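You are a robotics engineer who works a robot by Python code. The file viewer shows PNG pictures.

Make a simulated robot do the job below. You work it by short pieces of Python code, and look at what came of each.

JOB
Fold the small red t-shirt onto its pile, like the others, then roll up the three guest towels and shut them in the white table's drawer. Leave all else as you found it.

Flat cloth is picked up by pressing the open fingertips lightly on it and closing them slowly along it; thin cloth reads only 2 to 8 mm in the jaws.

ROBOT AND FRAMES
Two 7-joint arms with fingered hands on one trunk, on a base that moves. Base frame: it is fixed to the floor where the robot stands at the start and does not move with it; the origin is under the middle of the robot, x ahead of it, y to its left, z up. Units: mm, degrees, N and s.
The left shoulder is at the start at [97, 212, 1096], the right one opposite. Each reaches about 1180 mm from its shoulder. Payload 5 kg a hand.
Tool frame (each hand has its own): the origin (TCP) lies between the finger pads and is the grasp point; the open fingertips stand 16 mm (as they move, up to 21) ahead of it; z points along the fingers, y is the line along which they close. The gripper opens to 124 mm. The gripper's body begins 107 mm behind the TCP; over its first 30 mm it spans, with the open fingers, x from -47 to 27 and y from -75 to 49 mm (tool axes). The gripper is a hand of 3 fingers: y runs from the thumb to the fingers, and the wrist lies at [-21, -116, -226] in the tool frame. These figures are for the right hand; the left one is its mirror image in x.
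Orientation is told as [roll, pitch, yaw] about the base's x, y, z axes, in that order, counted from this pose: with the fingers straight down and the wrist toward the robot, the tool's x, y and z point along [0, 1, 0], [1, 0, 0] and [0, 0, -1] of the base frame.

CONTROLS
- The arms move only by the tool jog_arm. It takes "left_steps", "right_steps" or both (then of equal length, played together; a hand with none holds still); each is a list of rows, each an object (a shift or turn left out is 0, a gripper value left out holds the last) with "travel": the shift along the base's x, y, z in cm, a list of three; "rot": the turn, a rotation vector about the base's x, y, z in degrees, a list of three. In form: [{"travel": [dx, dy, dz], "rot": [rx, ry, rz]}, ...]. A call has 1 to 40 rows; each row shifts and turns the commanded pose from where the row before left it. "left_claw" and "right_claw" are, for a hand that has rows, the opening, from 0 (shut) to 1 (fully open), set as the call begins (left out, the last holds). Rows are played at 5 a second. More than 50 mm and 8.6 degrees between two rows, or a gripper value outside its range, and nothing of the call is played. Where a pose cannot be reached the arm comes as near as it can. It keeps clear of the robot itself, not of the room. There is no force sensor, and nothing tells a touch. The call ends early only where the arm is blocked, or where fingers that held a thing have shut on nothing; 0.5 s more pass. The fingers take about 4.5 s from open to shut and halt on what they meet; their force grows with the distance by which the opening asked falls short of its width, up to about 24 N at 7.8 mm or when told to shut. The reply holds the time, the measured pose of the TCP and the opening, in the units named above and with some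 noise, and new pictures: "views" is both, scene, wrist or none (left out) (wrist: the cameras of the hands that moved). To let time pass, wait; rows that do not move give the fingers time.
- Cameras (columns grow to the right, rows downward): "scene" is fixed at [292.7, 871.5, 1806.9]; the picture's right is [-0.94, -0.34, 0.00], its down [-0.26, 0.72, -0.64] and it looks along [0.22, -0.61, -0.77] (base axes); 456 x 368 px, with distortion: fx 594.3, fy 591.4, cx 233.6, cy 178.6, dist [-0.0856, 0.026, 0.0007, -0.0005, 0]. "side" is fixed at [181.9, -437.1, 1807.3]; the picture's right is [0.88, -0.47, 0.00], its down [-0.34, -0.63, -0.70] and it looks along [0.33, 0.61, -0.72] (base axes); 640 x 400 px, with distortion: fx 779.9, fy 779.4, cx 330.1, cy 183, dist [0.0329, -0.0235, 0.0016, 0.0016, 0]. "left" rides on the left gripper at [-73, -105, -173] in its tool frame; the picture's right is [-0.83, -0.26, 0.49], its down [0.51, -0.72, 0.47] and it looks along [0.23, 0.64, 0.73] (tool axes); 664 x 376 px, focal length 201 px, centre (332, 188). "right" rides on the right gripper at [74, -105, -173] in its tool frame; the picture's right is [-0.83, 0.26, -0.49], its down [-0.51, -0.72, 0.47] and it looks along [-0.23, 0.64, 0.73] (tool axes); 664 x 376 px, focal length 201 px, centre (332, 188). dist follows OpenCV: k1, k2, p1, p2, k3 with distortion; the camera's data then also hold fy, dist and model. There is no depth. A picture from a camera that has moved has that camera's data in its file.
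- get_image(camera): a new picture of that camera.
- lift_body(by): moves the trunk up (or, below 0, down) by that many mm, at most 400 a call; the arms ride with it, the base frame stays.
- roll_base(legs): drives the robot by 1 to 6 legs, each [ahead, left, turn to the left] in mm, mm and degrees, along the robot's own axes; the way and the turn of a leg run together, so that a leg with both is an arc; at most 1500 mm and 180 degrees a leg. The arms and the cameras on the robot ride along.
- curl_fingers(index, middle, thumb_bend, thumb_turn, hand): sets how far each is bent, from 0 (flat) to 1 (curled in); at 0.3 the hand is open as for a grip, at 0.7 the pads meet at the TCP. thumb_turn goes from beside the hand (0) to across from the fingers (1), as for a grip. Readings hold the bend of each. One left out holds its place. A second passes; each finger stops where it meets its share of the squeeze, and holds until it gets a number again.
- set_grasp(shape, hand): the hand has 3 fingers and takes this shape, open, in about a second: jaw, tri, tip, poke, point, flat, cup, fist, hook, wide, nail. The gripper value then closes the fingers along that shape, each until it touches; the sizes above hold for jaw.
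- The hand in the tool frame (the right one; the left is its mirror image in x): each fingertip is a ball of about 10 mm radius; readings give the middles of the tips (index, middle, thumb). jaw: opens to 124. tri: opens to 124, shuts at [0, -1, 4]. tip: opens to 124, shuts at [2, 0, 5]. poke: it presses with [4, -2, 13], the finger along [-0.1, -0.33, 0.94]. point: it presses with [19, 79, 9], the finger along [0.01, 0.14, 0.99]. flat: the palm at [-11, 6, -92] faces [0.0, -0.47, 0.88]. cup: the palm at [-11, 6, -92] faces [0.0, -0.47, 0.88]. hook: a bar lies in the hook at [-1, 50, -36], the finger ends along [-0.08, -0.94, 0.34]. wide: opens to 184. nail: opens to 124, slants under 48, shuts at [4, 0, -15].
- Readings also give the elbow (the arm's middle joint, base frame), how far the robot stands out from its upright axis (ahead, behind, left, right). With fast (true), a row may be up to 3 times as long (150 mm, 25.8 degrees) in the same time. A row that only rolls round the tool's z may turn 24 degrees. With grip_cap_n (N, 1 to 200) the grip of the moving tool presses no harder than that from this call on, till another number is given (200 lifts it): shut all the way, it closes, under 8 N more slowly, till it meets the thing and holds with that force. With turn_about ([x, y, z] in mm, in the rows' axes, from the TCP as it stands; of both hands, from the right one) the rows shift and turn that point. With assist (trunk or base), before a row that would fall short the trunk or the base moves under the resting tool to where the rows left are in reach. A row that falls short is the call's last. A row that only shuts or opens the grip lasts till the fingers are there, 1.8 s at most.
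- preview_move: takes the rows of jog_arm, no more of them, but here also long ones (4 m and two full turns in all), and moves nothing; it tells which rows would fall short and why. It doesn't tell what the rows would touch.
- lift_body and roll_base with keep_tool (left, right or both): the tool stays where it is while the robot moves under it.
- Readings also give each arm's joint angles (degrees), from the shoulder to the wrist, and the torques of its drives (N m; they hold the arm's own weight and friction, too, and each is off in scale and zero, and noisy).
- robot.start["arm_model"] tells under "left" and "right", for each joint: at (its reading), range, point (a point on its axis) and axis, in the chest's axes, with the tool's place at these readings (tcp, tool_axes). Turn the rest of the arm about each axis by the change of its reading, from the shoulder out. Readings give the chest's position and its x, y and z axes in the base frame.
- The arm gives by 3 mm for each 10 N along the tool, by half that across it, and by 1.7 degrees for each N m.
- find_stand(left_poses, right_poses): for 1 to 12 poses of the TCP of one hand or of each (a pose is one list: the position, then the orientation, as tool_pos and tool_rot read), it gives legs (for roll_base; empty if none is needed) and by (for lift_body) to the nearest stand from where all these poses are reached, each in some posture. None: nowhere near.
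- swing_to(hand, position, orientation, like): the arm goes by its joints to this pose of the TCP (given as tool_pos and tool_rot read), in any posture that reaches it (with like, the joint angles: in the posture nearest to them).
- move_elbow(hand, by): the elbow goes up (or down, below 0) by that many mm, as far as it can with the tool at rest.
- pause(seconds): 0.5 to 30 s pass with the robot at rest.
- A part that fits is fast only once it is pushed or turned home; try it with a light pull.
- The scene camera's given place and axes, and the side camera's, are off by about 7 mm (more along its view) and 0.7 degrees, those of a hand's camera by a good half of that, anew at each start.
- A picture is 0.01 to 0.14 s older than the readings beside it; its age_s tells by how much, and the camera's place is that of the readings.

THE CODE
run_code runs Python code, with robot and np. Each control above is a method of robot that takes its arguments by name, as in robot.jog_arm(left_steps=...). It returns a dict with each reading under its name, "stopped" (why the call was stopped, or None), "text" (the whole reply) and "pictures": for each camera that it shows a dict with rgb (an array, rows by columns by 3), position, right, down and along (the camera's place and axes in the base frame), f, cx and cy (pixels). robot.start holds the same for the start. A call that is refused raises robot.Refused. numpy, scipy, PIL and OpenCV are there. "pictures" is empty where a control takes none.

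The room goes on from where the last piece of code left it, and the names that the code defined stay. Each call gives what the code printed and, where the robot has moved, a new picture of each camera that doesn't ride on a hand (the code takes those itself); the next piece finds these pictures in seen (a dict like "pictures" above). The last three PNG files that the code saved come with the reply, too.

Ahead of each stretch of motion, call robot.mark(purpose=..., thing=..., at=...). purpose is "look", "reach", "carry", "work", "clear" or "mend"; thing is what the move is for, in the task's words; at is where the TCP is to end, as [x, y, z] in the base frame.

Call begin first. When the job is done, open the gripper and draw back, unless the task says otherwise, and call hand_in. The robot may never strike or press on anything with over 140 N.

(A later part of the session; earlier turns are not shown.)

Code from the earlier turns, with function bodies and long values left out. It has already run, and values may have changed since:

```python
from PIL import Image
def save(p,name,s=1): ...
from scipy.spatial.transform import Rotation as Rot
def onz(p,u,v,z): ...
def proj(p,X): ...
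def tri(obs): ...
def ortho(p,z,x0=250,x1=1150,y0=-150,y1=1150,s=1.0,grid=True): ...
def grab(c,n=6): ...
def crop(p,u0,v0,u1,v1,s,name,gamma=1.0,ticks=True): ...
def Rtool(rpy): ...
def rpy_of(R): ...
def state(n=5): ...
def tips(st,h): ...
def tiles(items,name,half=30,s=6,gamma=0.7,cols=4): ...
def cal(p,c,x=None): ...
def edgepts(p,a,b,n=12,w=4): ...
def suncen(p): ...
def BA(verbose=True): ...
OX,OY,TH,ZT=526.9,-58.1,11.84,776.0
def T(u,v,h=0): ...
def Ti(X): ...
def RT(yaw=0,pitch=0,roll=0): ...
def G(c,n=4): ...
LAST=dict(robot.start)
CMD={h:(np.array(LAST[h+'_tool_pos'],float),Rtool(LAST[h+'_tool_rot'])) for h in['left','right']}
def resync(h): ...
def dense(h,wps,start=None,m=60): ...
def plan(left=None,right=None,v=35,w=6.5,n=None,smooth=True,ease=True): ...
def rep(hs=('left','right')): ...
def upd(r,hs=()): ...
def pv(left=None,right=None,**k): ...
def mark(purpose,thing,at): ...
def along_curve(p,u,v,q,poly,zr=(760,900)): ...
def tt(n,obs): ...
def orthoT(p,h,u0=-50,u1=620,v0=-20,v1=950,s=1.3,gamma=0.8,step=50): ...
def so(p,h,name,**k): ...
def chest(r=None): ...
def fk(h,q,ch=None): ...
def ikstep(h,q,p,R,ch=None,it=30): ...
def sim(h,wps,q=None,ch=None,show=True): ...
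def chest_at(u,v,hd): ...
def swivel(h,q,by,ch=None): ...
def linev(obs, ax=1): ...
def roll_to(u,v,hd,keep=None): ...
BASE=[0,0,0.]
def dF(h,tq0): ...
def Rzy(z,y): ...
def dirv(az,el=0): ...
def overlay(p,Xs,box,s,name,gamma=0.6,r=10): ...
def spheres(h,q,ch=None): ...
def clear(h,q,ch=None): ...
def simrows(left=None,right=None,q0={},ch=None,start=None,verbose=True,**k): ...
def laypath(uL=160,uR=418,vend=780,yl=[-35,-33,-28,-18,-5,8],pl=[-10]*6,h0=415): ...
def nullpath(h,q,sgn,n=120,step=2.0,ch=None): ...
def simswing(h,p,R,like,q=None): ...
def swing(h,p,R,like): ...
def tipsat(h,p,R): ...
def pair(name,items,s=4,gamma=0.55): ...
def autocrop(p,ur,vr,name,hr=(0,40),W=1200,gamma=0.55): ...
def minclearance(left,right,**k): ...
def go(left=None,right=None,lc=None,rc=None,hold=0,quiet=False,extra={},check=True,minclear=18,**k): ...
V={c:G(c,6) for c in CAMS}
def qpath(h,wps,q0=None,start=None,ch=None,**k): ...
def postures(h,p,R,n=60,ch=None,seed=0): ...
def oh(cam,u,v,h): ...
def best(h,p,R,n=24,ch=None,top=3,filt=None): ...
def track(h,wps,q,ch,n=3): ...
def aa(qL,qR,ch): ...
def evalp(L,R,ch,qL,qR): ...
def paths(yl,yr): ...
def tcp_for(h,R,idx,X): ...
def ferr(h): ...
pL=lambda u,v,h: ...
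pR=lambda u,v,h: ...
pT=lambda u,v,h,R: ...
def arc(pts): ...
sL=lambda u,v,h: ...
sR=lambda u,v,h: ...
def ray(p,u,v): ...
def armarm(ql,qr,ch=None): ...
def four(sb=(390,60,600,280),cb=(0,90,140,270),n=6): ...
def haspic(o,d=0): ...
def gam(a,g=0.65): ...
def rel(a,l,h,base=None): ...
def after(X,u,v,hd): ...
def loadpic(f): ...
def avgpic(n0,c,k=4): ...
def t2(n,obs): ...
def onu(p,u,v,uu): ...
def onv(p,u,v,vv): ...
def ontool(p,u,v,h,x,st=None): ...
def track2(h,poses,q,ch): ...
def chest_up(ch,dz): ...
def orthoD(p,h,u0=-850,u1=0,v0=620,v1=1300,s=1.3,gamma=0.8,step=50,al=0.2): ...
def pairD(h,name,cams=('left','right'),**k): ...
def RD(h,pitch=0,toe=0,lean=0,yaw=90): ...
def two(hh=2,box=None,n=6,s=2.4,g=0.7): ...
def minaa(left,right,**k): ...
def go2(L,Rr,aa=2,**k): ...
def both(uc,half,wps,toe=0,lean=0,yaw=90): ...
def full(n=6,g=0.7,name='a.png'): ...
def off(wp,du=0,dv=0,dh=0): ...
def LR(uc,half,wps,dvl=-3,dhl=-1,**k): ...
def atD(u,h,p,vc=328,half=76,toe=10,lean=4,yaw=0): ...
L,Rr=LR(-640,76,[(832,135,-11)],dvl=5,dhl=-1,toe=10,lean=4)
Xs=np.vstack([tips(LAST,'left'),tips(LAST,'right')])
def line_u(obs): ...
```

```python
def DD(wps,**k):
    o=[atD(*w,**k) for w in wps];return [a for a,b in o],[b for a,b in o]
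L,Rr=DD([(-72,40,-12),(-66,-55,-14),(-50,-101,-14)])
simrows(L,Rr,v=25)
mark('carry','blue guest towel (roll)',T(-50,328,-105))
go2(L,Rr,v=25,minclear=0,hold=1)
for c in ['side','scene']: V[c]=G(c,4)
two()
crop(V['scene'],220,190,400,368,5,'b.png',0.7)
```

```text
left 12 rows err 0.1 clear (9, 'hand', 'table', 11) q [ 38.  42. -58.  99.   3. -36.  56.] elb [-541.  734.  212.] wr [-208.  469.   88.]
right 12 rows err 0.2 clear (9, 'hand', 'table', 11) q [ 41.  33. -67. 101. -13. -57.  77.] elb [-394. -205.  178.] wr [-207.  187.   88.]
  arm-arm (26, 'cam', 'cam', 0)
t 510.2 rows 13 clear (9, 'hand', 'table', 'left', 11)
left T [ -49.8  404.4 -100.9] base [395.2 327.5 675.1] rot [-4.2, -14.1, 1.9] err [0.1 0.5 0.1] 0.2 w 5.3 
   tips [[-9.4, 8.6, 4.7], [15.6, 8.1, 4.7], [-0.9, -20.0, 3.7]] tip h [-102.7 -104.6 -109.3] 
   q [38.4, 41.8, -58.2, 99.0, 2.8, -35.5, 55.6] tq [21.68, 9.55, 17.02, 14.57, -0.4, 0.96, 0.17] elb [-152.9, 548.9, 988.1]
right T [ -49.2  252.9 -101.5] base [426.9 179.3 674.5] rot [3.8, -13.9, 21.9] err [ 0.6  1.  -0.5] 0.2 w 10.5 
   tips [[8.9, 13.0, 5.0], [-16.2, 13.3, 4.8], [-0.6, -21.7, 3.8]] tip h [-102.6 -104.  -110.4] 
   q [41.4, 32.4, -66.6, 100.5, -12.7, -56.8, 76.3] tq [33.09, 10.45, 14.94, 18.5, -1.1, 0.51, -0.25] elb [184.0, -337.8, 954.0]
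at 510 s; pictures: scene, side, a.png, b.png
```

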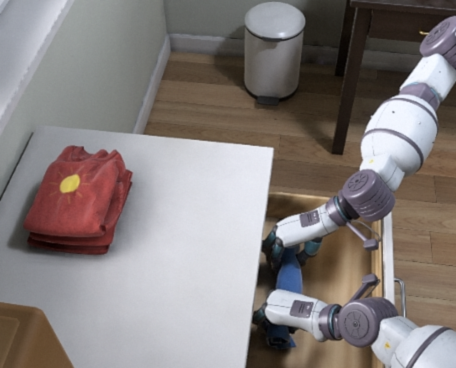

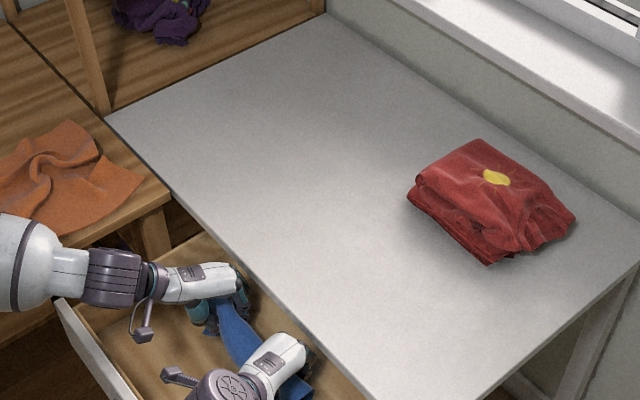

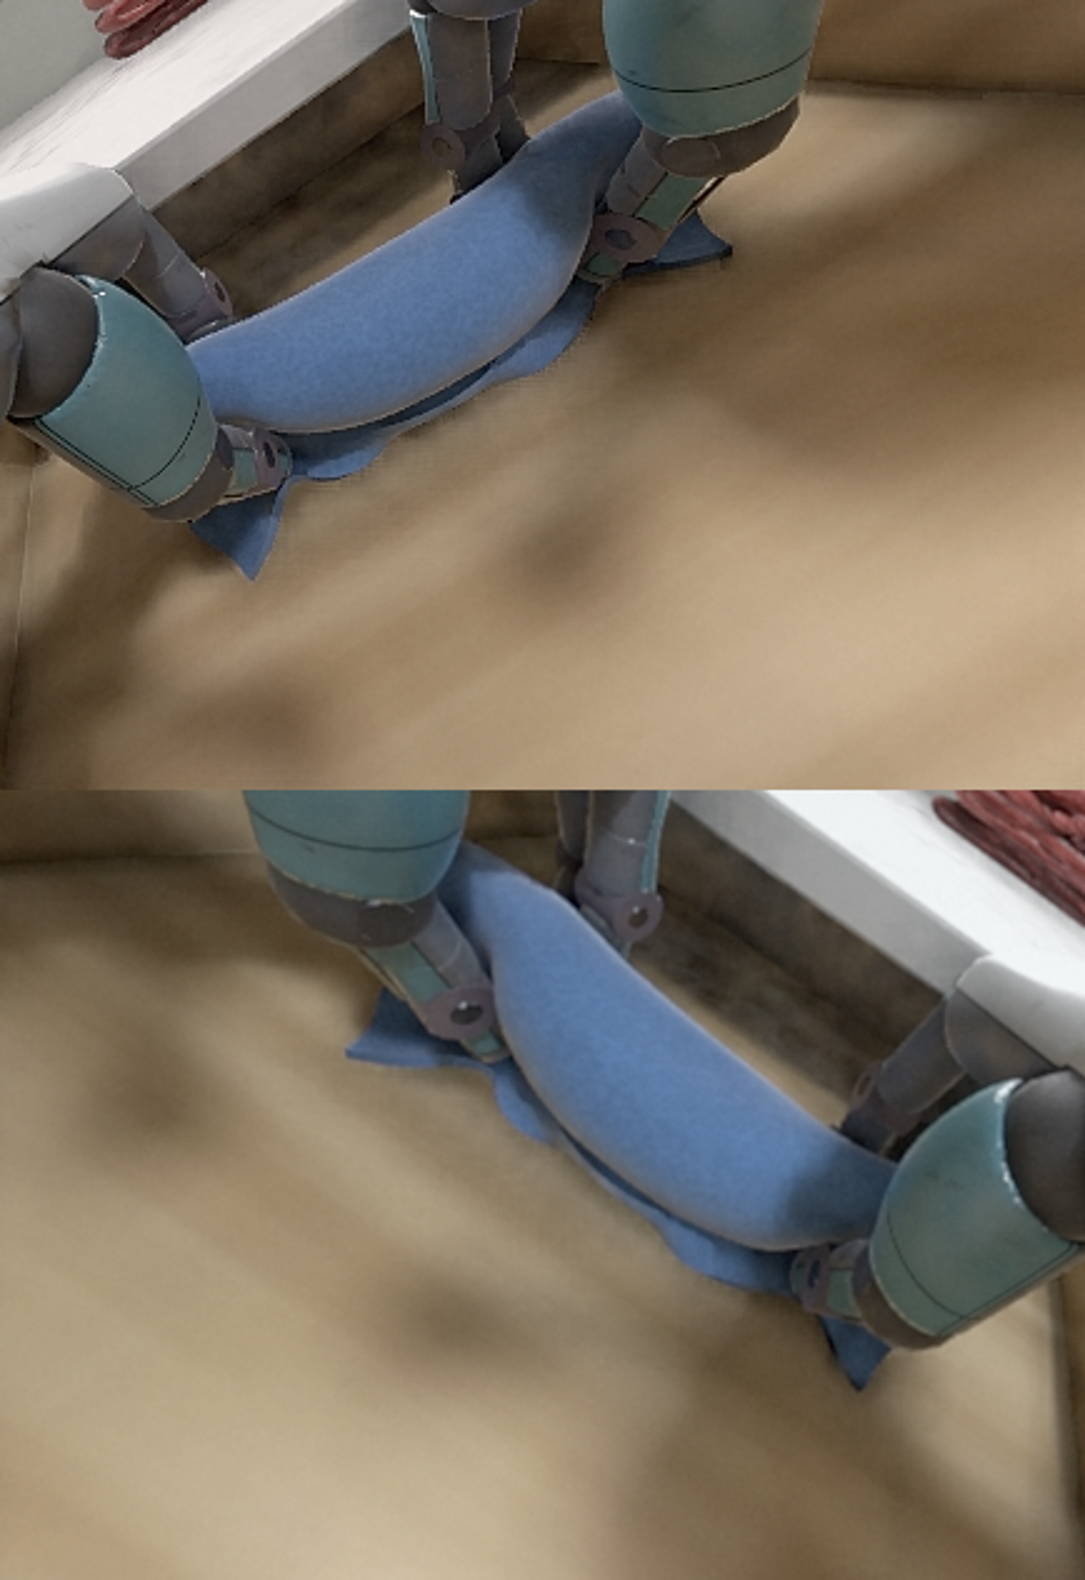

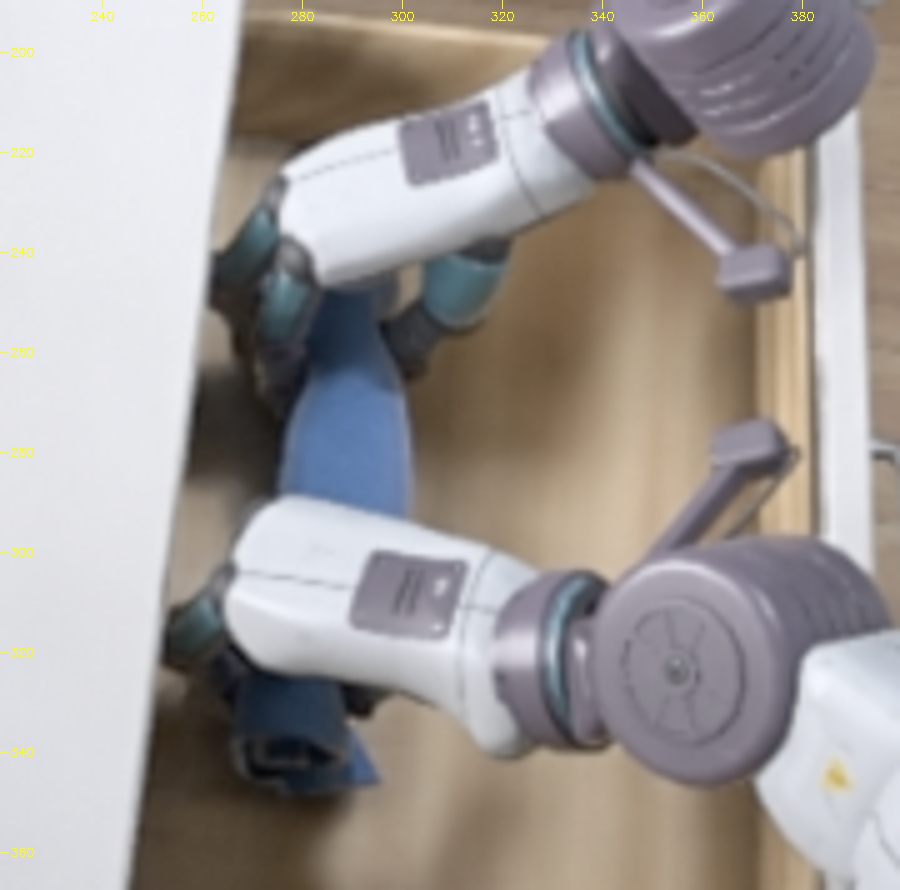

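```python
tt('tail L',[('left',331,291.3),('right',139,165)]);tt('tail R',[('left',523,161),('right',344,299)])
print('floor line',line_u([(V['left'],610,96.5),(V['scene'],330,223.5)]),line_u([(V['right'],60,85.5),(V['side'],160,296)]))
for hh in (-125,-132): print('back wall',Ti(onz(V['left'],350,140,ZT+hh)).round(0))
```

```text
tail L [ -87.  437. -139.] [352.4 351.4 636.9] [2.2, 2.2]
tail R [ -87.  211. -133.] [398.2 130.6 642.7] [3.0, 3.0]
floor line [ 106.3 -134.2] [ 548.7 -132.8]
back wall [ 137.  303. -125.]
back wall [ 151.  301. -132.]
at 510 s; pictures: none, as the robot has not moved
```

```python
L,Rr=DD([(-49,-107,-14)]);go2(L,Rr,n=2,minclear=0,quiet=True)
mark('clear','blue guest towel (roll)',T(-110,328,60))
L,Rr=DD([(-66,-106,-12)]);go2(L,Rr,lc=0.6,rc=0.6,n=10,ease=False,minclear=0)
L,Rr=DD([(-76,-70,-14),(-95,-30,-14)]);go2(L,Rr,v=14,minclear=0)
for c in ['side','scene']: V[c]=G(c,4)
two()
crop(V['scene'],220,190,400,368,5,'b.png',0.7)
```

```text
t 513.6 rows 10 clear (9, 'hand', 'table', 'left', 0)
left T [ -65.4  405.  -105.2] base [379.8 324.9 670.8] rot [-3.9, -12.0, 1.7] err [0.4 1.1 0.8] 0.2 w 46.8 
   tips [[-9.3, 32.0, 5.0], [14.5, 32.0, 5.3], [-0.1, -34.4, 3.9]] tip h [-102.8 -104.7 -116.2] 
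   q [38.2, 42.6, -58.9, 100.4, 4.6, -37.4, 54.7] tq [19.86, 9.64, 15.38, 12.86, -0.22, 0.89, 0.12] elb [-158.0, 552.9, 990.9]
right T [ -65.1  253.2 -104.6] base [411.2 176.3 671.4] rot [4.0, -12.1, 21.8] err [0.6 1.3 1.4] 0.1 w 43.7 
   tips [[8.9, 30.9, 4.8], [-15.4, 29.8, 5.3], [0.5, -30.8, 2.5]] tip h [-102.2 -104.6 -113.5] 
   q [40.6, 32.5, -66.5, 101.8, -11.3, -58.2, 75.5] tq [29.61, 10.76, 12.63, 15.61, -0.66, 0.17, -0.33] elb [179.0, -341.0, 951.0]
t 516.4 rows 8 clear (23, 'hand', 'table', 'left', 0)
left T [-95.1 404.3 -30.3] base [350.9 318.1 745.7] rot [-3.9, -13.8, 1.8] err [-0.1  0.3 -0.3] 0.2 w 73.5 
   tips [[-8.8, 45.2, 4.8], [13.8, 45.7, 4.9], [-0.2, -47.8, 4.4]] tip h [-23.6 -25.1 -46. ] 
   q [36.9, 48.1, -56.8, 112.7, 4.6, -43.5, 56.4] tq [19.88, 11.08, 17.15, 14.82, -0.46, 1.01, 0.1] elb [-185.1, 580.1, 1016.9]
right T [-95.3 252.8 -30.6] base [381.8 169.8 745.4] rot [4.0, -13.8, 21.8] err [-0.4  0.8 -0.6] 0.2 w 72.8 
   tips [[9.4, 46.5, 5.2], [-14.9, 46.4, 4.9], [0.4, -47.9, 3.1]] tip h [-23.9 -25.3 -45. ] 
   q [40.9, 35.8, -66.4, 113.6, -10.7, -66.5, 74.6] tq [32.43, 9.47, 14.7, 17.91, -1.14, 0.56, -0.18] elb [183.0, -364.0, 965.1]
at 516 s; pictures: scene, side, a.png, b.png
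```

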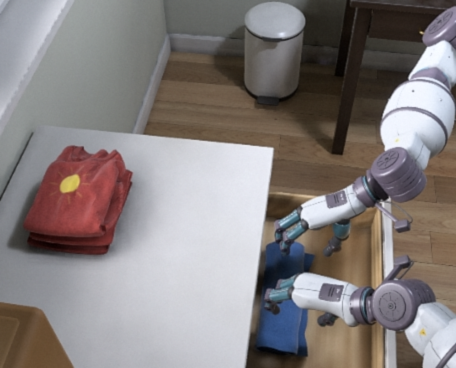

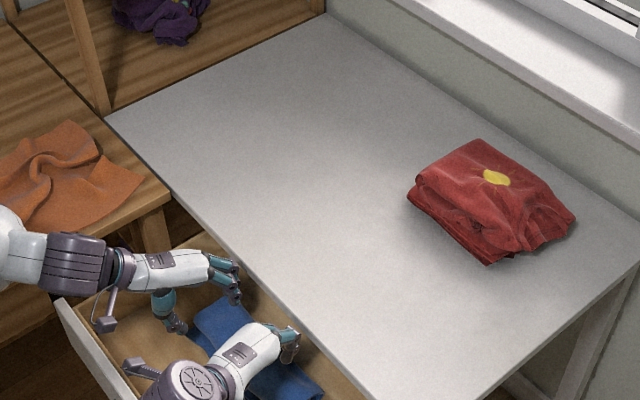

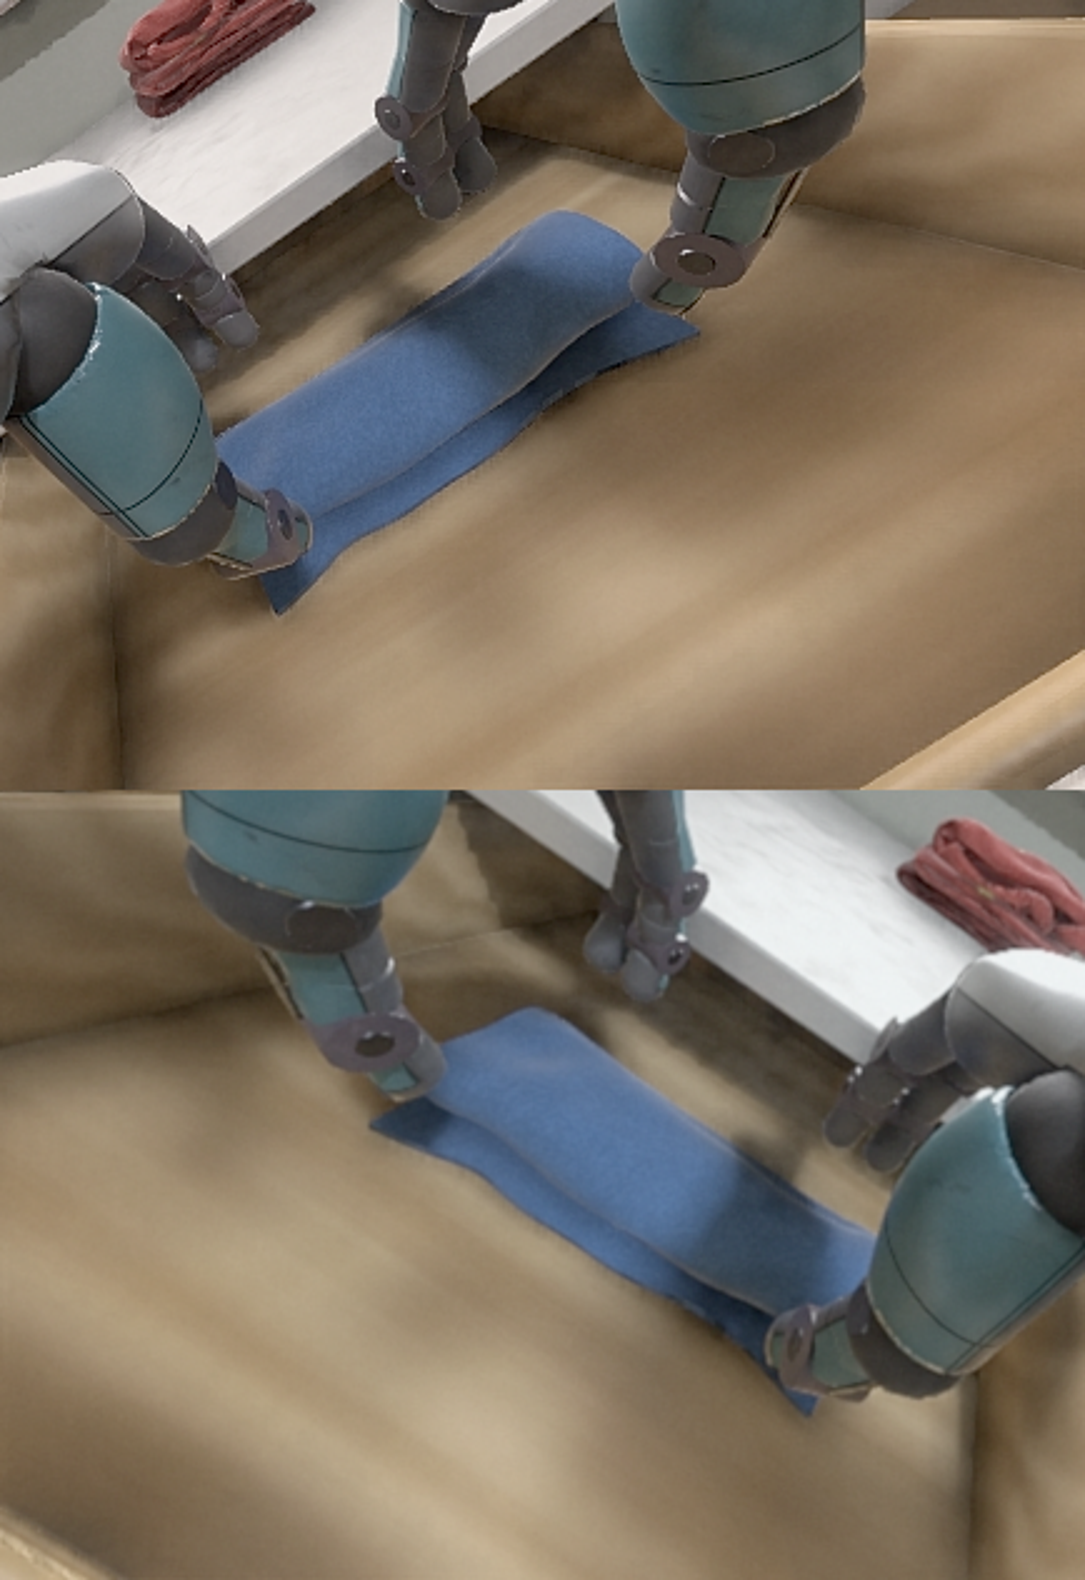

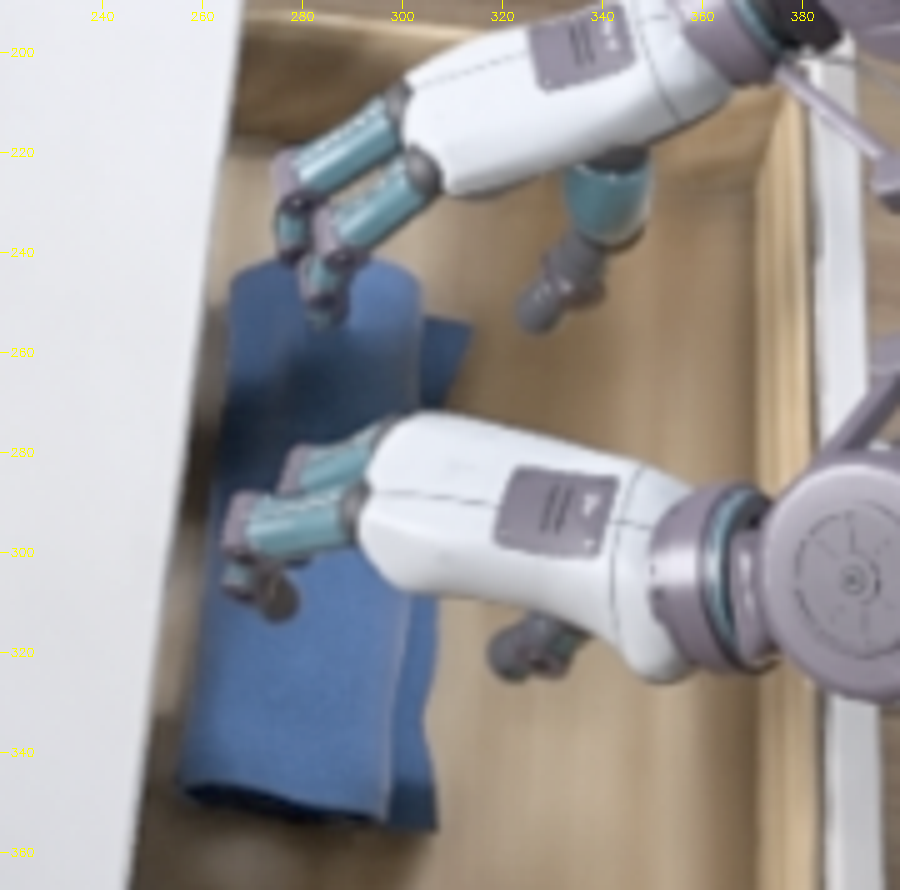

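```python
for c in ['side','scene','left','right']: V[c]=G(c,10)
a=[orthoT(V[c],-110,u0=-200,u1=30,v0=160,v1=500,s=2.2,gamma=0.7) for c in ['left','right','scene','side']]
Image.fromarray(np.vstack([np.hstack(a[:2]),np.hstack(a[2:])])).save('a.png')
crop(V['scene'],245,320,325,368,14,'b.png',0.5)
crop(V['side'],170,280,340,400,7,'c.png',0.6)
```

```text
at 516 s; pictures: a.png, b.png, c.png
```

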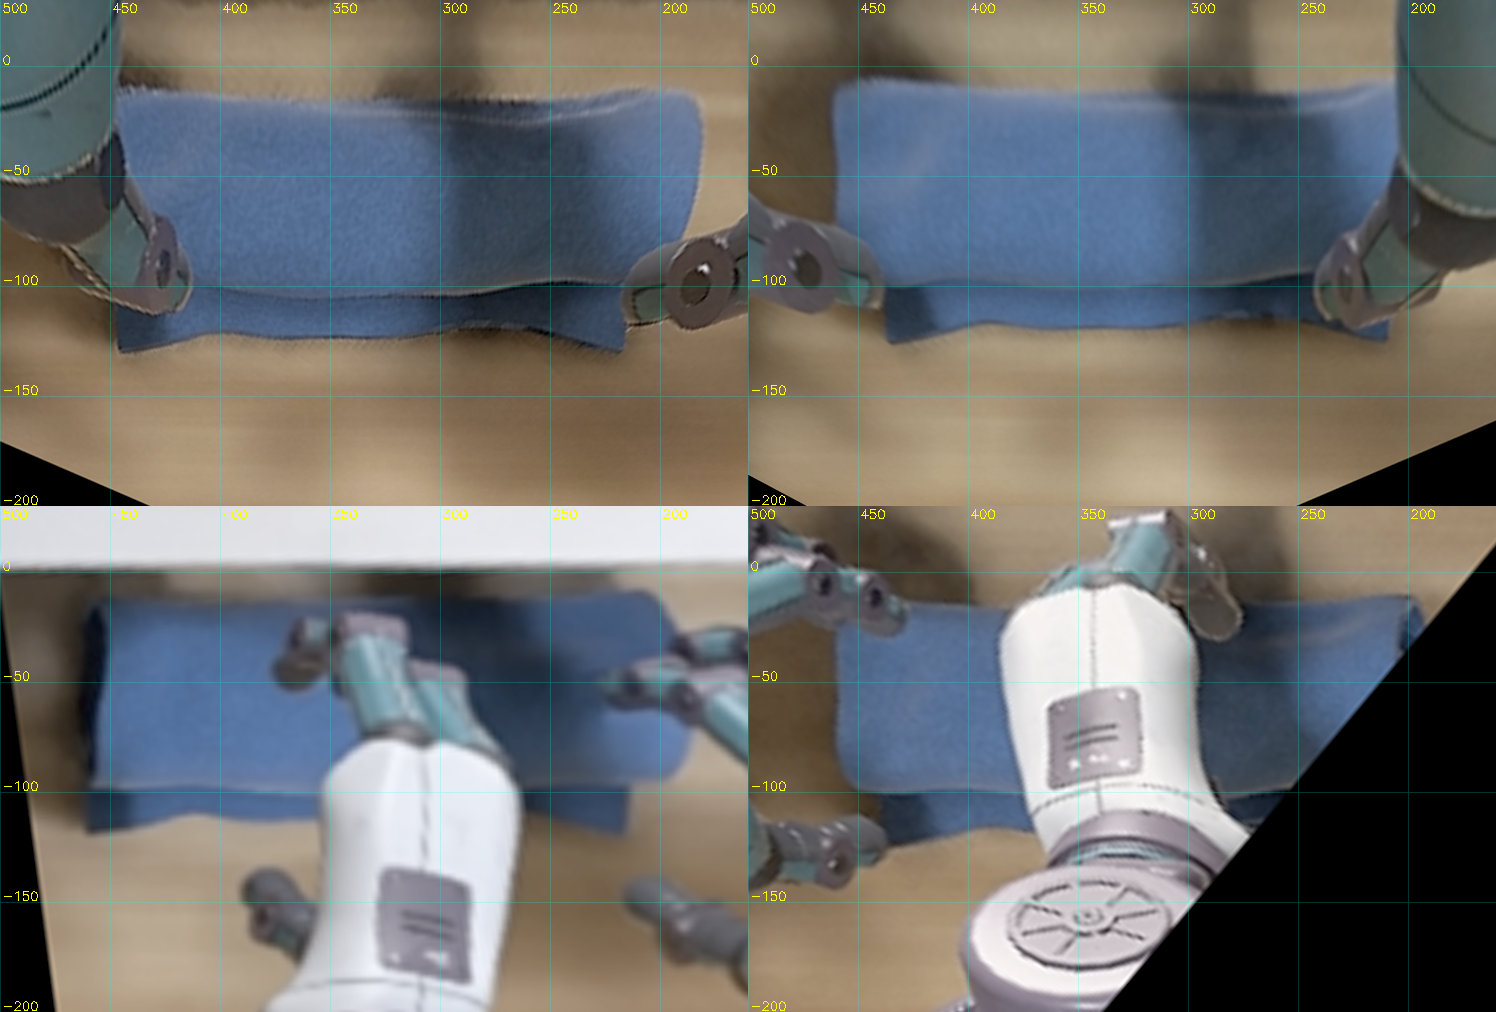

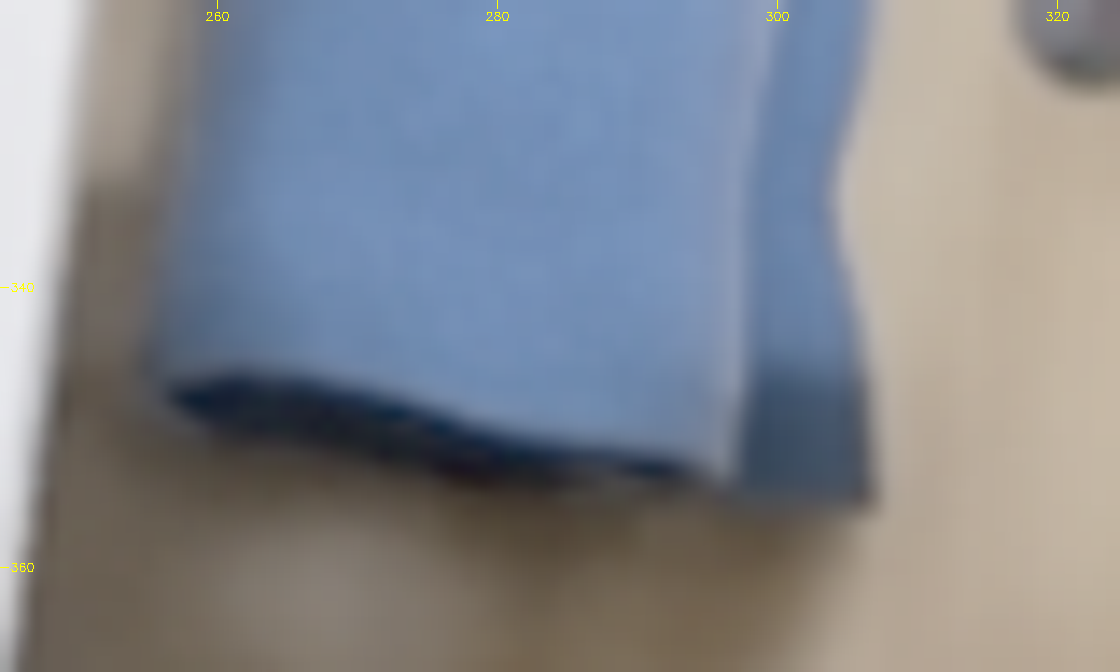

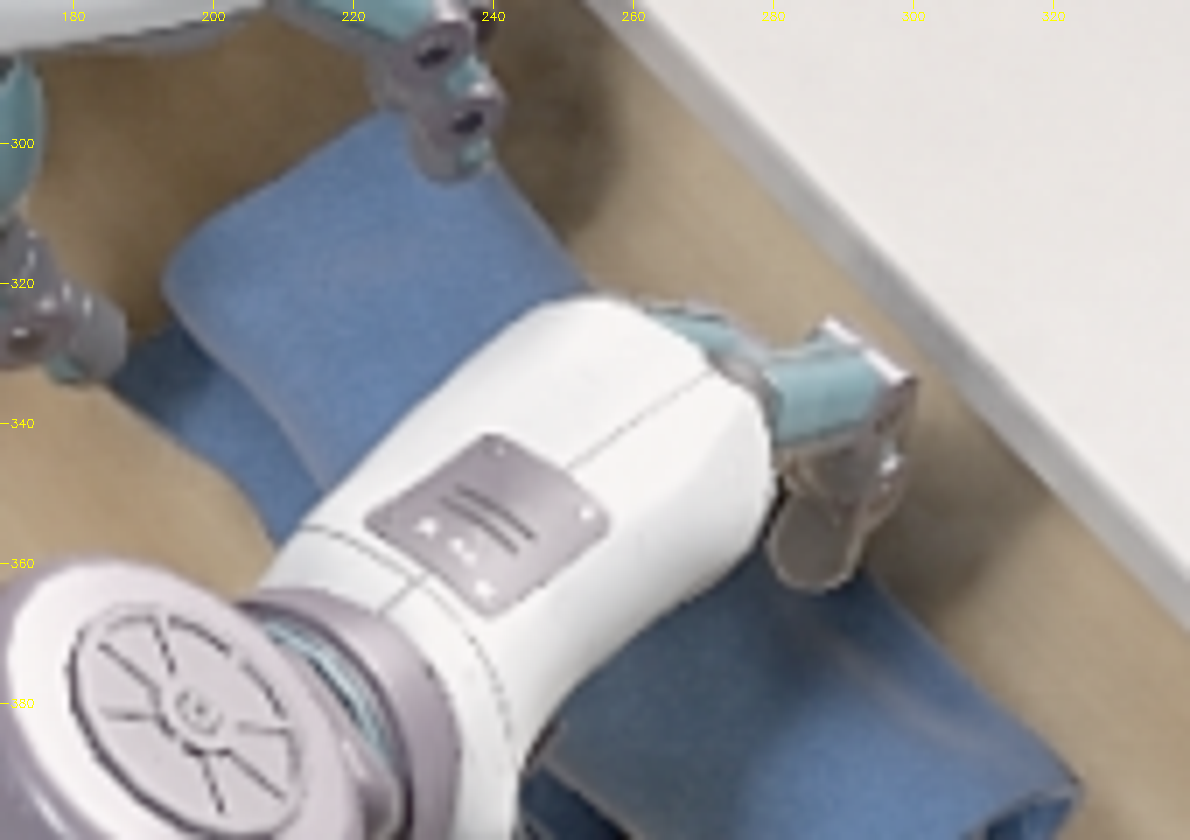

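```python
def before(pose,u,v,hd):
    x,y,h0=BASE;P_=T(u,v);P_[2]=0;Rz=Rot.from_euler('z',h0-(hd+TH),degrees=True).as_matrix()
    return Rz@(pose[0]-P_)+[x,y,0],Rz@pose[1]
SO=(-625,240,55)
pl=before((T(-243,705,110),RD('left',0,6,2)),*SO);pr=before((T(-63,712,110),RD('right',0,6,2)),*SO)
print(Ti(pl[0]).round(0),Ti(pr[0]).round(0))
L0,R0=DD([(-100,50,-10)])
L=L0+[pl];Rr=R0+[pr]
Q,E=simrows(L,Rr,v=30)
for s in np.linspace(0,1,6):
    c_=chest_at(-676+(SO[0]+676)*s,203+(SO[1]-203)*s,7.2+(SO[2]-7.2)*s);print(round(s,1),clear('left',Q['left'],c_),clear('right',Q['right'],c_))
ch=chest_at(*SO)
for h,u in (('left',-243),('right',-63)):
    for (q,e) in track2(h,[(T(u,708,20),RD(h,0,6,2))],Q[h],ch): print(h,q.round(0),round(e),Ti(fk(h,q,ch)[2][3]).round(0),clear(h,q,ch))
```

```text
[-75. 232. 110.] [ 51. 103. 110.]
left 12 rows err 0.0 clear (74, 'elbow', 'towels', 8) q [  50.   14.  -57.  112.   -1. -113.   82.] elb [-396.  542.  173.] wr [-185.  187.  335.]
right 12 rows err 0.1 clear (79, 'hand', 'table', 0) q [ 70.  53. -67. 101.  67. -49.   4.] elb [-305. -325.  375.] wr [ -4.  -3. 335.]
  arm-arm (0, 'cam', 'cam', 8)
0.0 (105, 'elbow', 'towels') (160, 'hand', 'table')
0.2 (76, 'elbow', 'towels') (160, 'hand', 'table')
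0.4 (77, 'elbow', 'towels') (160, 'hand', 'table')
0.6 (93, 'elbow', 'desk') (160, 'hand', 'table')
0.8 (93, 'elbow', 'desk') (129, 'hand', 'towels')
1.0 (93, 'elbow', 'desk') (123, 'hand', 'towels')
Traceback (most recent call last):
  File "code232", line 14, in <module>
    for (q,e) in track2(h,[(T(u,708,20),RD(h,0,6,2))],Q[h],ch): print(h,q.round(0),round(e),Ti(fk(h,q,ch)[2][3]).round(0),clear(h,q,ch))
                                        ~~^^^^^^^^^
  File "code200", line 4, in RD
    return RT(yaw+s*toe,pitch,s*lean)
  File "code9", line 7, in RT
    def RT(yaw=0,pitch=0,roll=0): return Rtool([roll,pitch,yaw+TH])
                                         ~~~~~^^^^^^^^^^^^^^^^^^^^^
  File "code6", line 3, in Rtool
    def Rtool(rpy): return Rot.from_euler('xyz',rpy,degrees=True).as_matrix()@R0
                           ~~~~~~~~~~~~~~~~~~~~~~~~~~~~~~~~~~~~~~~~~~~~~~~~~~^~~
ValueError: setting an array element with a sequence. The requested array has an inhomogeneous shape after 3 dimensions. The detected shape was (1, 2, 3) + inhomogeneous part.
at 516 s; pictures: none, as the robot has not moved
```

```python
R0=np.array([[0,1,0],[1,0,0],[0,0,-1.]])
print(np.abs(Rtool(LAST['left_tool_rot'])-CMD['left'][1]).max())
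for SO in [(-625,240,55),(-640,212,48),(-640,200,55),(-600,190,60)]:
    pl=before((T(-243,705,100),RD('left',-8,7,2)),*SO);pr=before((T(-63,712,100),RD('right',-8,7,2)),*SO)
    La,Ra=DD([(-100,50,-12)]);L=La+[pl];Rr=Ra+[pr];print(SO,Ti(pl[0]).round(0),Ti(pr[0]).round(0))
    Q,E=simrows(L,Rr,v=30)
    ch=chest_at(*SO)
    for h,u in (('left',-243),('right',-63)):
        for (q,e) in track2(h,[(T(u,708,20),RD(h,-1,7,2))],Q[h],ch): print('    grasp',h,q.round(0),round(e),Ti(fk(h,q,ch)[2][3]).round(0),clear(h,q,ch))
```

```text
0.0034478672456001724
(-625, 240, 55) [-75. 232. 100.] [ 51. 103. 100.]
left 12 rows err 0.0 clear (63, 'elbow', 'towels', 8) q [  46.   13.  -59.  113.  -14. -110.   79.] elb [-422.  530.  153.] wr [-211.  172.  306.]
right 12 rows err 0.1 clear (80, 'hand', 'table', 0) q [ 72.  56. -74. 102.  68. -35.   3.] elb [-317. -345.  394.] wr [-22. -26. 306.]
  arm-arm (7, 'cam', 'cam', 8)
    grasp left [  43.   14.  -56.  106.   -9. -102.   81.] 0 [-716.  630.  139.] (33, 'hand', 'towels')
    grasp right [ 70.  51. -77.  95.  67. -37.   2.] 0 [ 12. 169. 367.] (33, 'hand', 'towels')
(-640, 212, 48) [-53. 316. 100.] [ 88. 204. 100.]
left 13 rows err 0.0 clear (62, 'elbow', 'towels', 10) q [  47.   19.  -54.  113.  -11. -110.   81.] elb [-430.  578.  164.] wr [-181.  240.  306.]
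right 13 rows err 0.2 clear (80, 'hand', 'table', 0) q [ 76.  44. -76.  93.  73. -38.  -4.] elb [-252. -267.  375.] wr [ 31.  66. 306.]
  arm-arm (4, 'cam', 'cam', 8)
    grasp left [  43.   19.  -52.  106.   -6. -102.   83.] 0 [-717.  639.  150.] (33, 'hand', 'towels')
    grasp right [ 75.  40. -80.  85.  72. -40.  -6.] 0 [-26. 164. 352.] (33, 'hand', 'towels')
(-640, 200, 55) [-35. 248. 100.] [ 91. 119. 100.]
left 13 rows err 0.0 clear (64, 'elbow', 'towels', 9) q [  49.   14.  -57.  109.  -11. -107.   78.] elb [-405.  537.  166.] wr [-171.  188.  306.]
right 13 rows err 0.1 clear (80, 'hand', 'table', 0) q [ 74.  52. -74.  95.  72. -36.  -1.] elb [-291. -318.  387.] wr [ 18. -11. 306.]
  arm-arm (7, 'cam', 'cam', 8)
    grasp left [ 46.  14. -55. 102.  -6. -99.  79.] 0 [-720.  607.  151.] (33, 'hand', 'towels')
    grasp right [ 72.  47. -77.  88.  71. -38.  -3.] 0 [ -8. 166. 362.] (33, 'hand', 'towels')
(-600, 190, 60) [-50. 230. 100.] [ 65.  90. 100.]
left 13 rows err 0.0 clear (65, 'elbow', 'towels', 9) q [  48.   14.  -58.  111.  -10. -105.   76.] elb [-410.  539.  163.] wr [-191.  182.  306.]
right 13 rows err 0.0 clear (80, 'hand', 'table', 0) q [ 70.  56. -72. 101.  63. -36.  10.] elb [-321. -346.  388.] wr [-20. -32. 306.]
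  arm-arm (10, 'cam', 'cam', 8)
    grasp left [ 45.  14. -57. 104.  -6. -98.  77.] 0 [-720.  587.  150.] (33, 'hand', 'towels')
    grasp right [ 69.  51. -75.  94.  63. -38.   7.] 0 [ 39. 170. 362.] (33, 'hand', 'towels')
at 516 s; pictures: none, as the robot has not moved
```

```python
SO=(-640,205,52)
pl=before((T(-243,705,105),RD('left',-8,7,2)),*SO);pr=before((T(-63,712,105),RD('right',-8,7,2)),*SO)
La,Ra=DD([(-100,55,-12)]);L=La+[pl];Rr=Ra+[pr]
mark('reach','orange guest towel (near corners)',T(-153,708,20))
go2(L,Rr,v=30,minclear=10,lc=0.28,rc=0.28)
for c in ['side','scene']: V[c]=G(c,8)
VB={c:V[c] for c in ['side','scene']}
crop(V['side'],170,270,360,400,6,'c.png',0.6)
roll_to(*SO)
two(7,(-330,20,630,980),s=2.1,n=8)
```

```text
t 519.3 rows 12 clear (66, 'elbow', 'towels', 'left', 9)
left T [-41.3 278.1 105.3] base [429.4 205.6 881.3] rot [-2.0, -8.0, 50.0] err [0.2 0.6 0.3] 0.0 w 34.7 
   tips [[-8.6, 26.1, 4.5], [15.4, 26.6, 5.0], [-0.3, -28.0, 2.6]] tip h [104.8 103.5  98.8] 
   q [48.5, 16.1, -55.7, 110.7, -10.4, -108.8, 79.3] tq [26.23, -3.39, 12.86, 15.02, -1.02, 0.5, 0.06] elb [10.2, 402.1, 943.9]
right T [ 91.7 157.1 104.8] base [584.4 114.5 880.8] rot [2.2, -8.0, 64.1] err [ 0.5  1.7 -0.2] 0.2 w 35.6 
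   tips [[8.9, 27.4, 4.6], [-15.2, 26.8, 4.7], [0.0, -27.9, 3.5]] tip h [104.4 103.3  97.5] 
   q [74.0, 48.3, -73.4, 94.1, 72.4, -38.1, -2.9] tq [51.74, 13.91, 24.3, 9.14, 0.12, 1.46, -0.22] elb [319.2, -402.9, 1154.0]
t 522.0 base [-140.5, 14.8, 63.5] [-638.  208.    0.] 51.7 chest [-130.6, 33.0, 1337.7] [[0.4268, 0.8568, -0.2894], [-0.8951, 0.4459, 0.0001], [0.1292, 0.2589, 0.9572]] [820.0, 260.0, 400.0, 640.0]
left T [-239.1  702.9  105.5] base [148.7 580.8 881.5] rot [-2.0, -8.1, 94.6] err [0. 0. 0.] 0.0 w 34.7 
   tips [[-8.6, 26.1, 4.5], [15.4, 26.6, 5.0], [-0.3, -28.0, 2.6]] tip h [105.  103.8  99. ] 
   q [48.5, 16.1, -55.7, 110.8, -10.4, -108.7, 79.2] tq [26.83, -3.84, 12.51, 13.79, -1.08, 0.29, 0.09] elb [-287.8, 426.0, 943.8]
right T [-59.4 710.5 105. ] base [323.  625.1 881. ] rot [2.1, -8.1, 108.7] err [0. 0. 0.] 0.0 w 35.6 
   tips [[8.9, 27.4, 4.6], [-15.2, 26.8, 4.7], [0.0, -27.9, 3.5]] tip h [104.6 103.6  97.6] 
   q [74.0, 48.3, -73.4, 94.2, 72.0, -38.0, -2.6] tq [51.31, 14.16, 23.26, 9.29, 0.27, 1.32, -0.24] elb [497.9, 70.1, 1154.1]
at 522 s; pictures: scene, side, c.png, a.png, b.png
```

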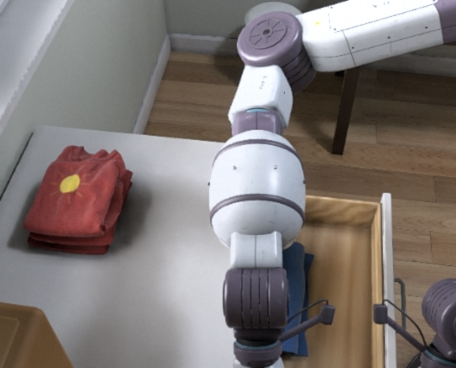

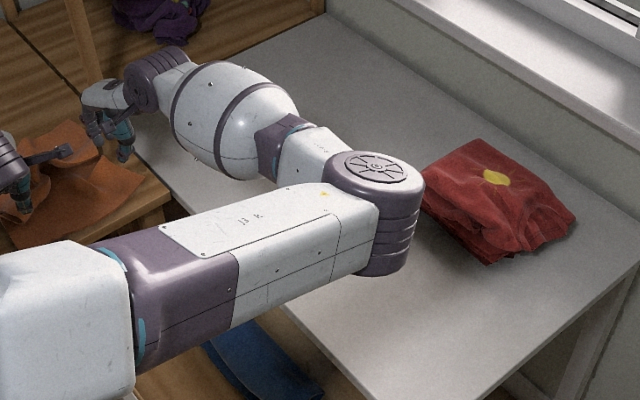

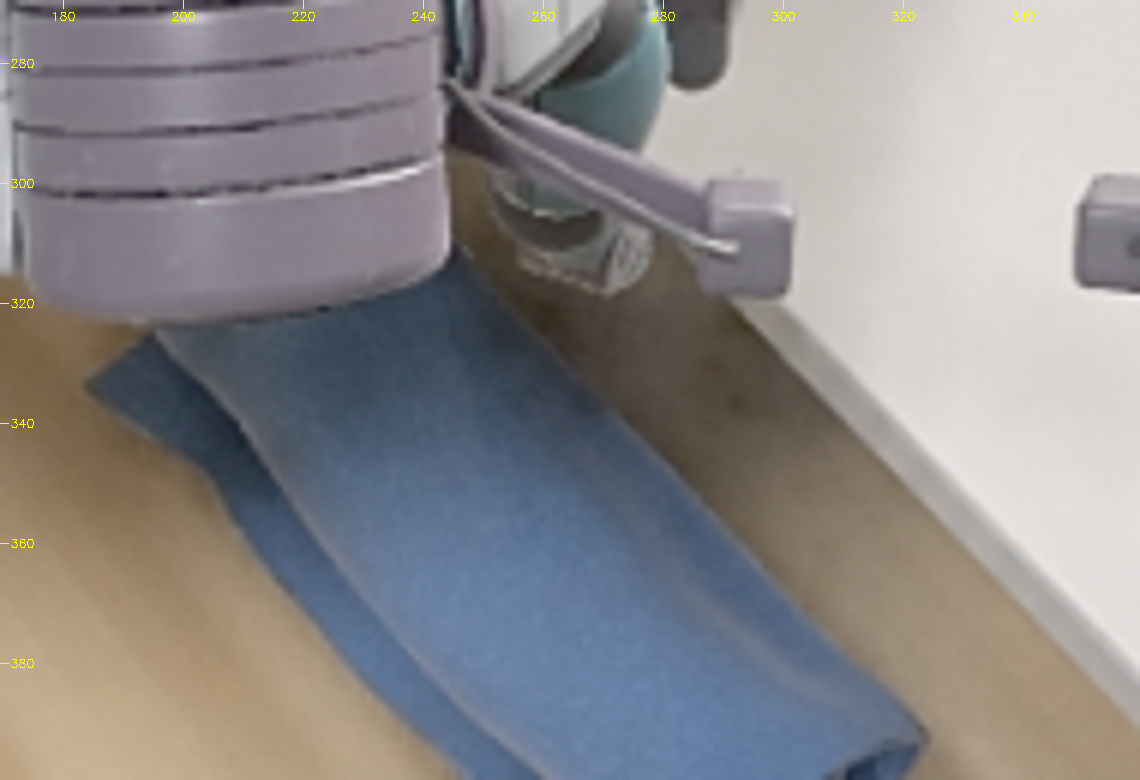

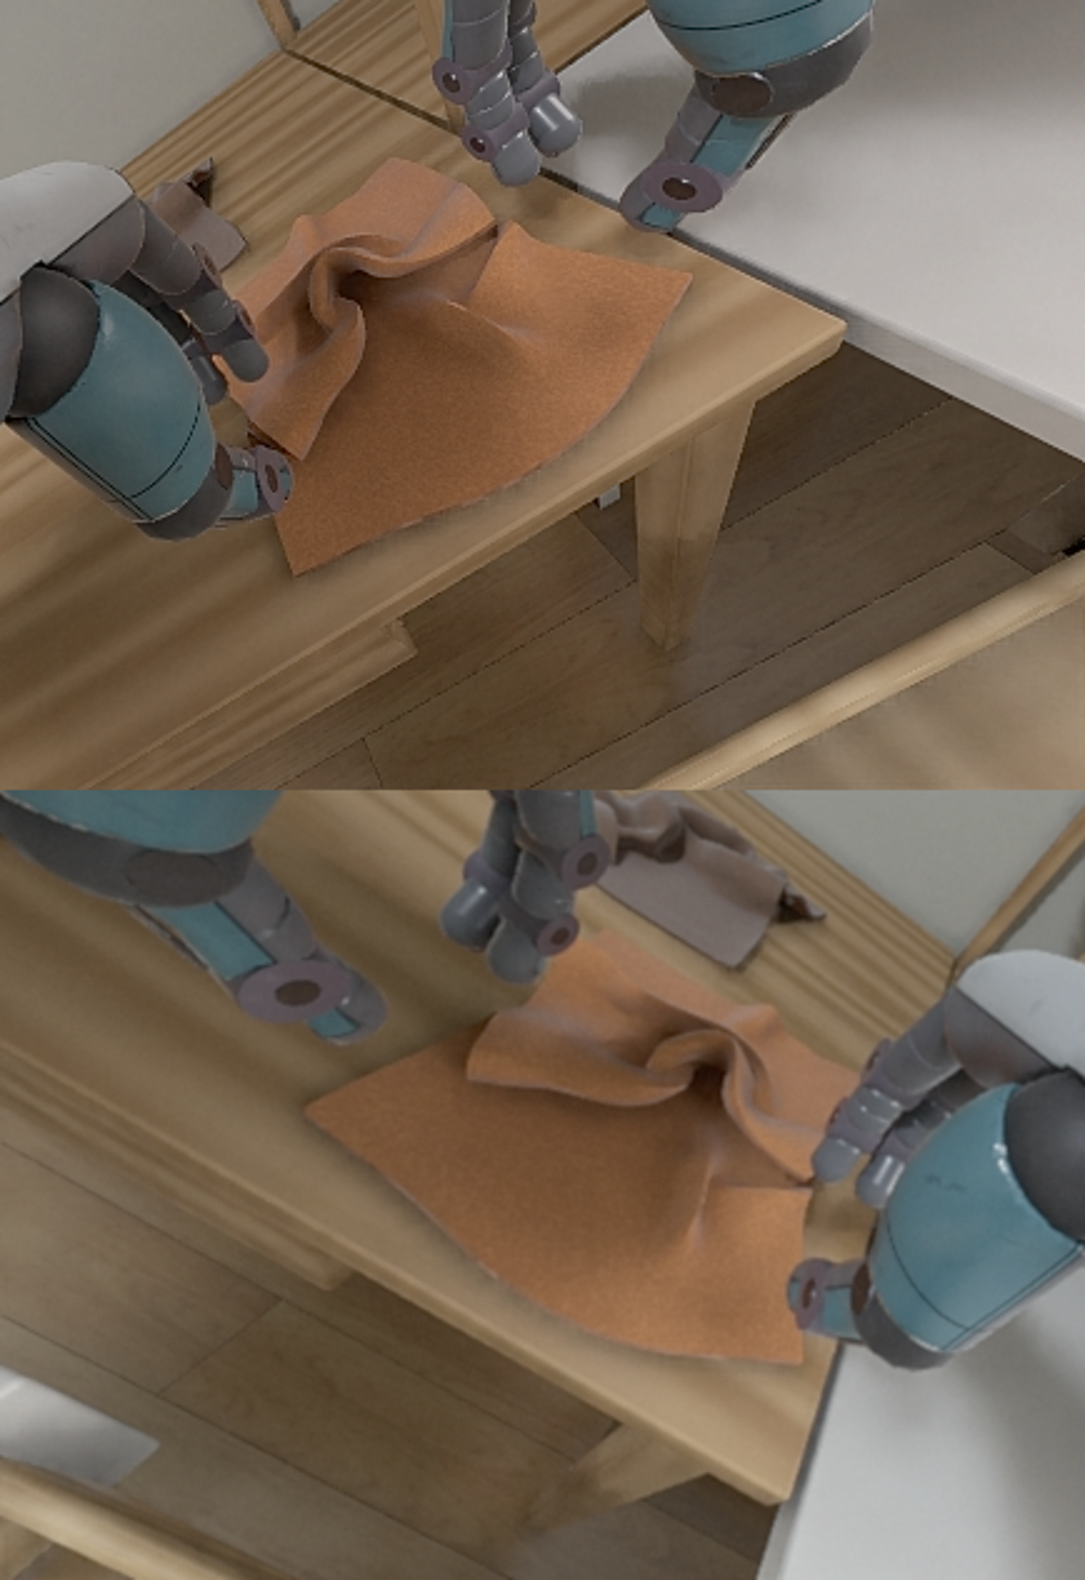

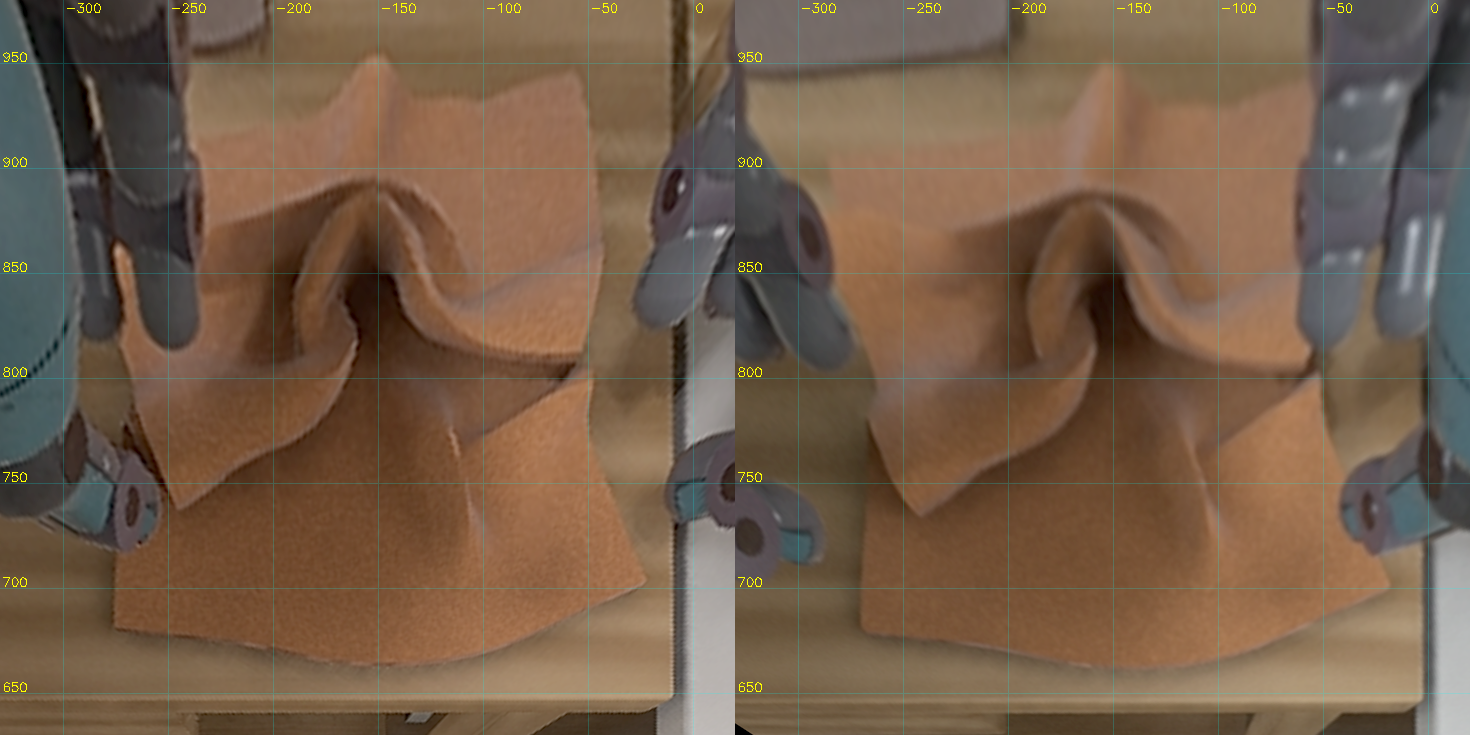

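```python
RL=RD('left',-2,9,2);RR=RD('right',-1,19,2)
pL=T(-225,705.5,19);pR=T(-71.5,711.5,20)
L=[(T(-228,692,48),RL),(T(-226,696,29),RL),(pL,RL)];Rr=[(T(-68,706,48),RR),(T(-70,709,30),RR),(pR,RR)]
simrows(L,Rr,v=14)
go2(L,Rr,v=14,hold=1,aa=-10)
two(7,(-330,20,630,830),s=2.1)
```

```text
left 9 rows err 0.2 clear (33, 'hand', 'towels', 8) q [ 45.  16. -55. 102.  -6. -99.  80.] elb [-707.  623.  154.] wr [-273.  588.  239.]
right 9 rows err 0.1 clear (33, 'hand', 'towels', 8) q [ 73.  42. -77.  83.  84. -42. -25.] elb [-18. 179. 352.] wr [ -5. 608. 243.]
  arm-arm (22, 'cam', 'cam', 8)
t 524.4 rows 10 clear (33, 'hand', 'towels', 'left', 8)
left T [-225.1  705.4   20.4] base [161.9 586.1 796.4] rot [-2.1, -2.1, 92.6] err [-0.  -0.1  1.4] 0.3 w 33.5 
   tips [[-8.6, 26.1, 4.5], [16.3, 26.0, 5.0], [-0.3, -28.3, 3.6]] tip h [17.2 15.8 15.8] 
   q [45.3, 15.4, -54.6, 102.1, -6.5, -98.7, 79.9] tq [23.37, -2.42, 10.5, 13.88, -0.28, -0.1, -0.05] elb [-292.0, 404.9, 930.1]
right T [-71.2 712.1  23. ] base [311.1 624.2 799. ] rot [1.8, -0.7, 120.8] err [0.2 0.6 3. ] 0.4 w 32.9 
   tips [[8.9, 27.4, 4.6], [-16.3, 27.6, 4.5], [0.8, -27.5, 3.8]] tip h [19.  18.3 18.9] 
   q [73.5, 41.7, -76.8, 83.0, 83.4, -42.6, -24.4] tq [47.53, 12.32, 16.84, 6.58, -0.04, 0.32, -0.43] elb [472.1, 115.2, 1129.8]
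at 524 s; pictures: scene, side, a.png, b.png
```

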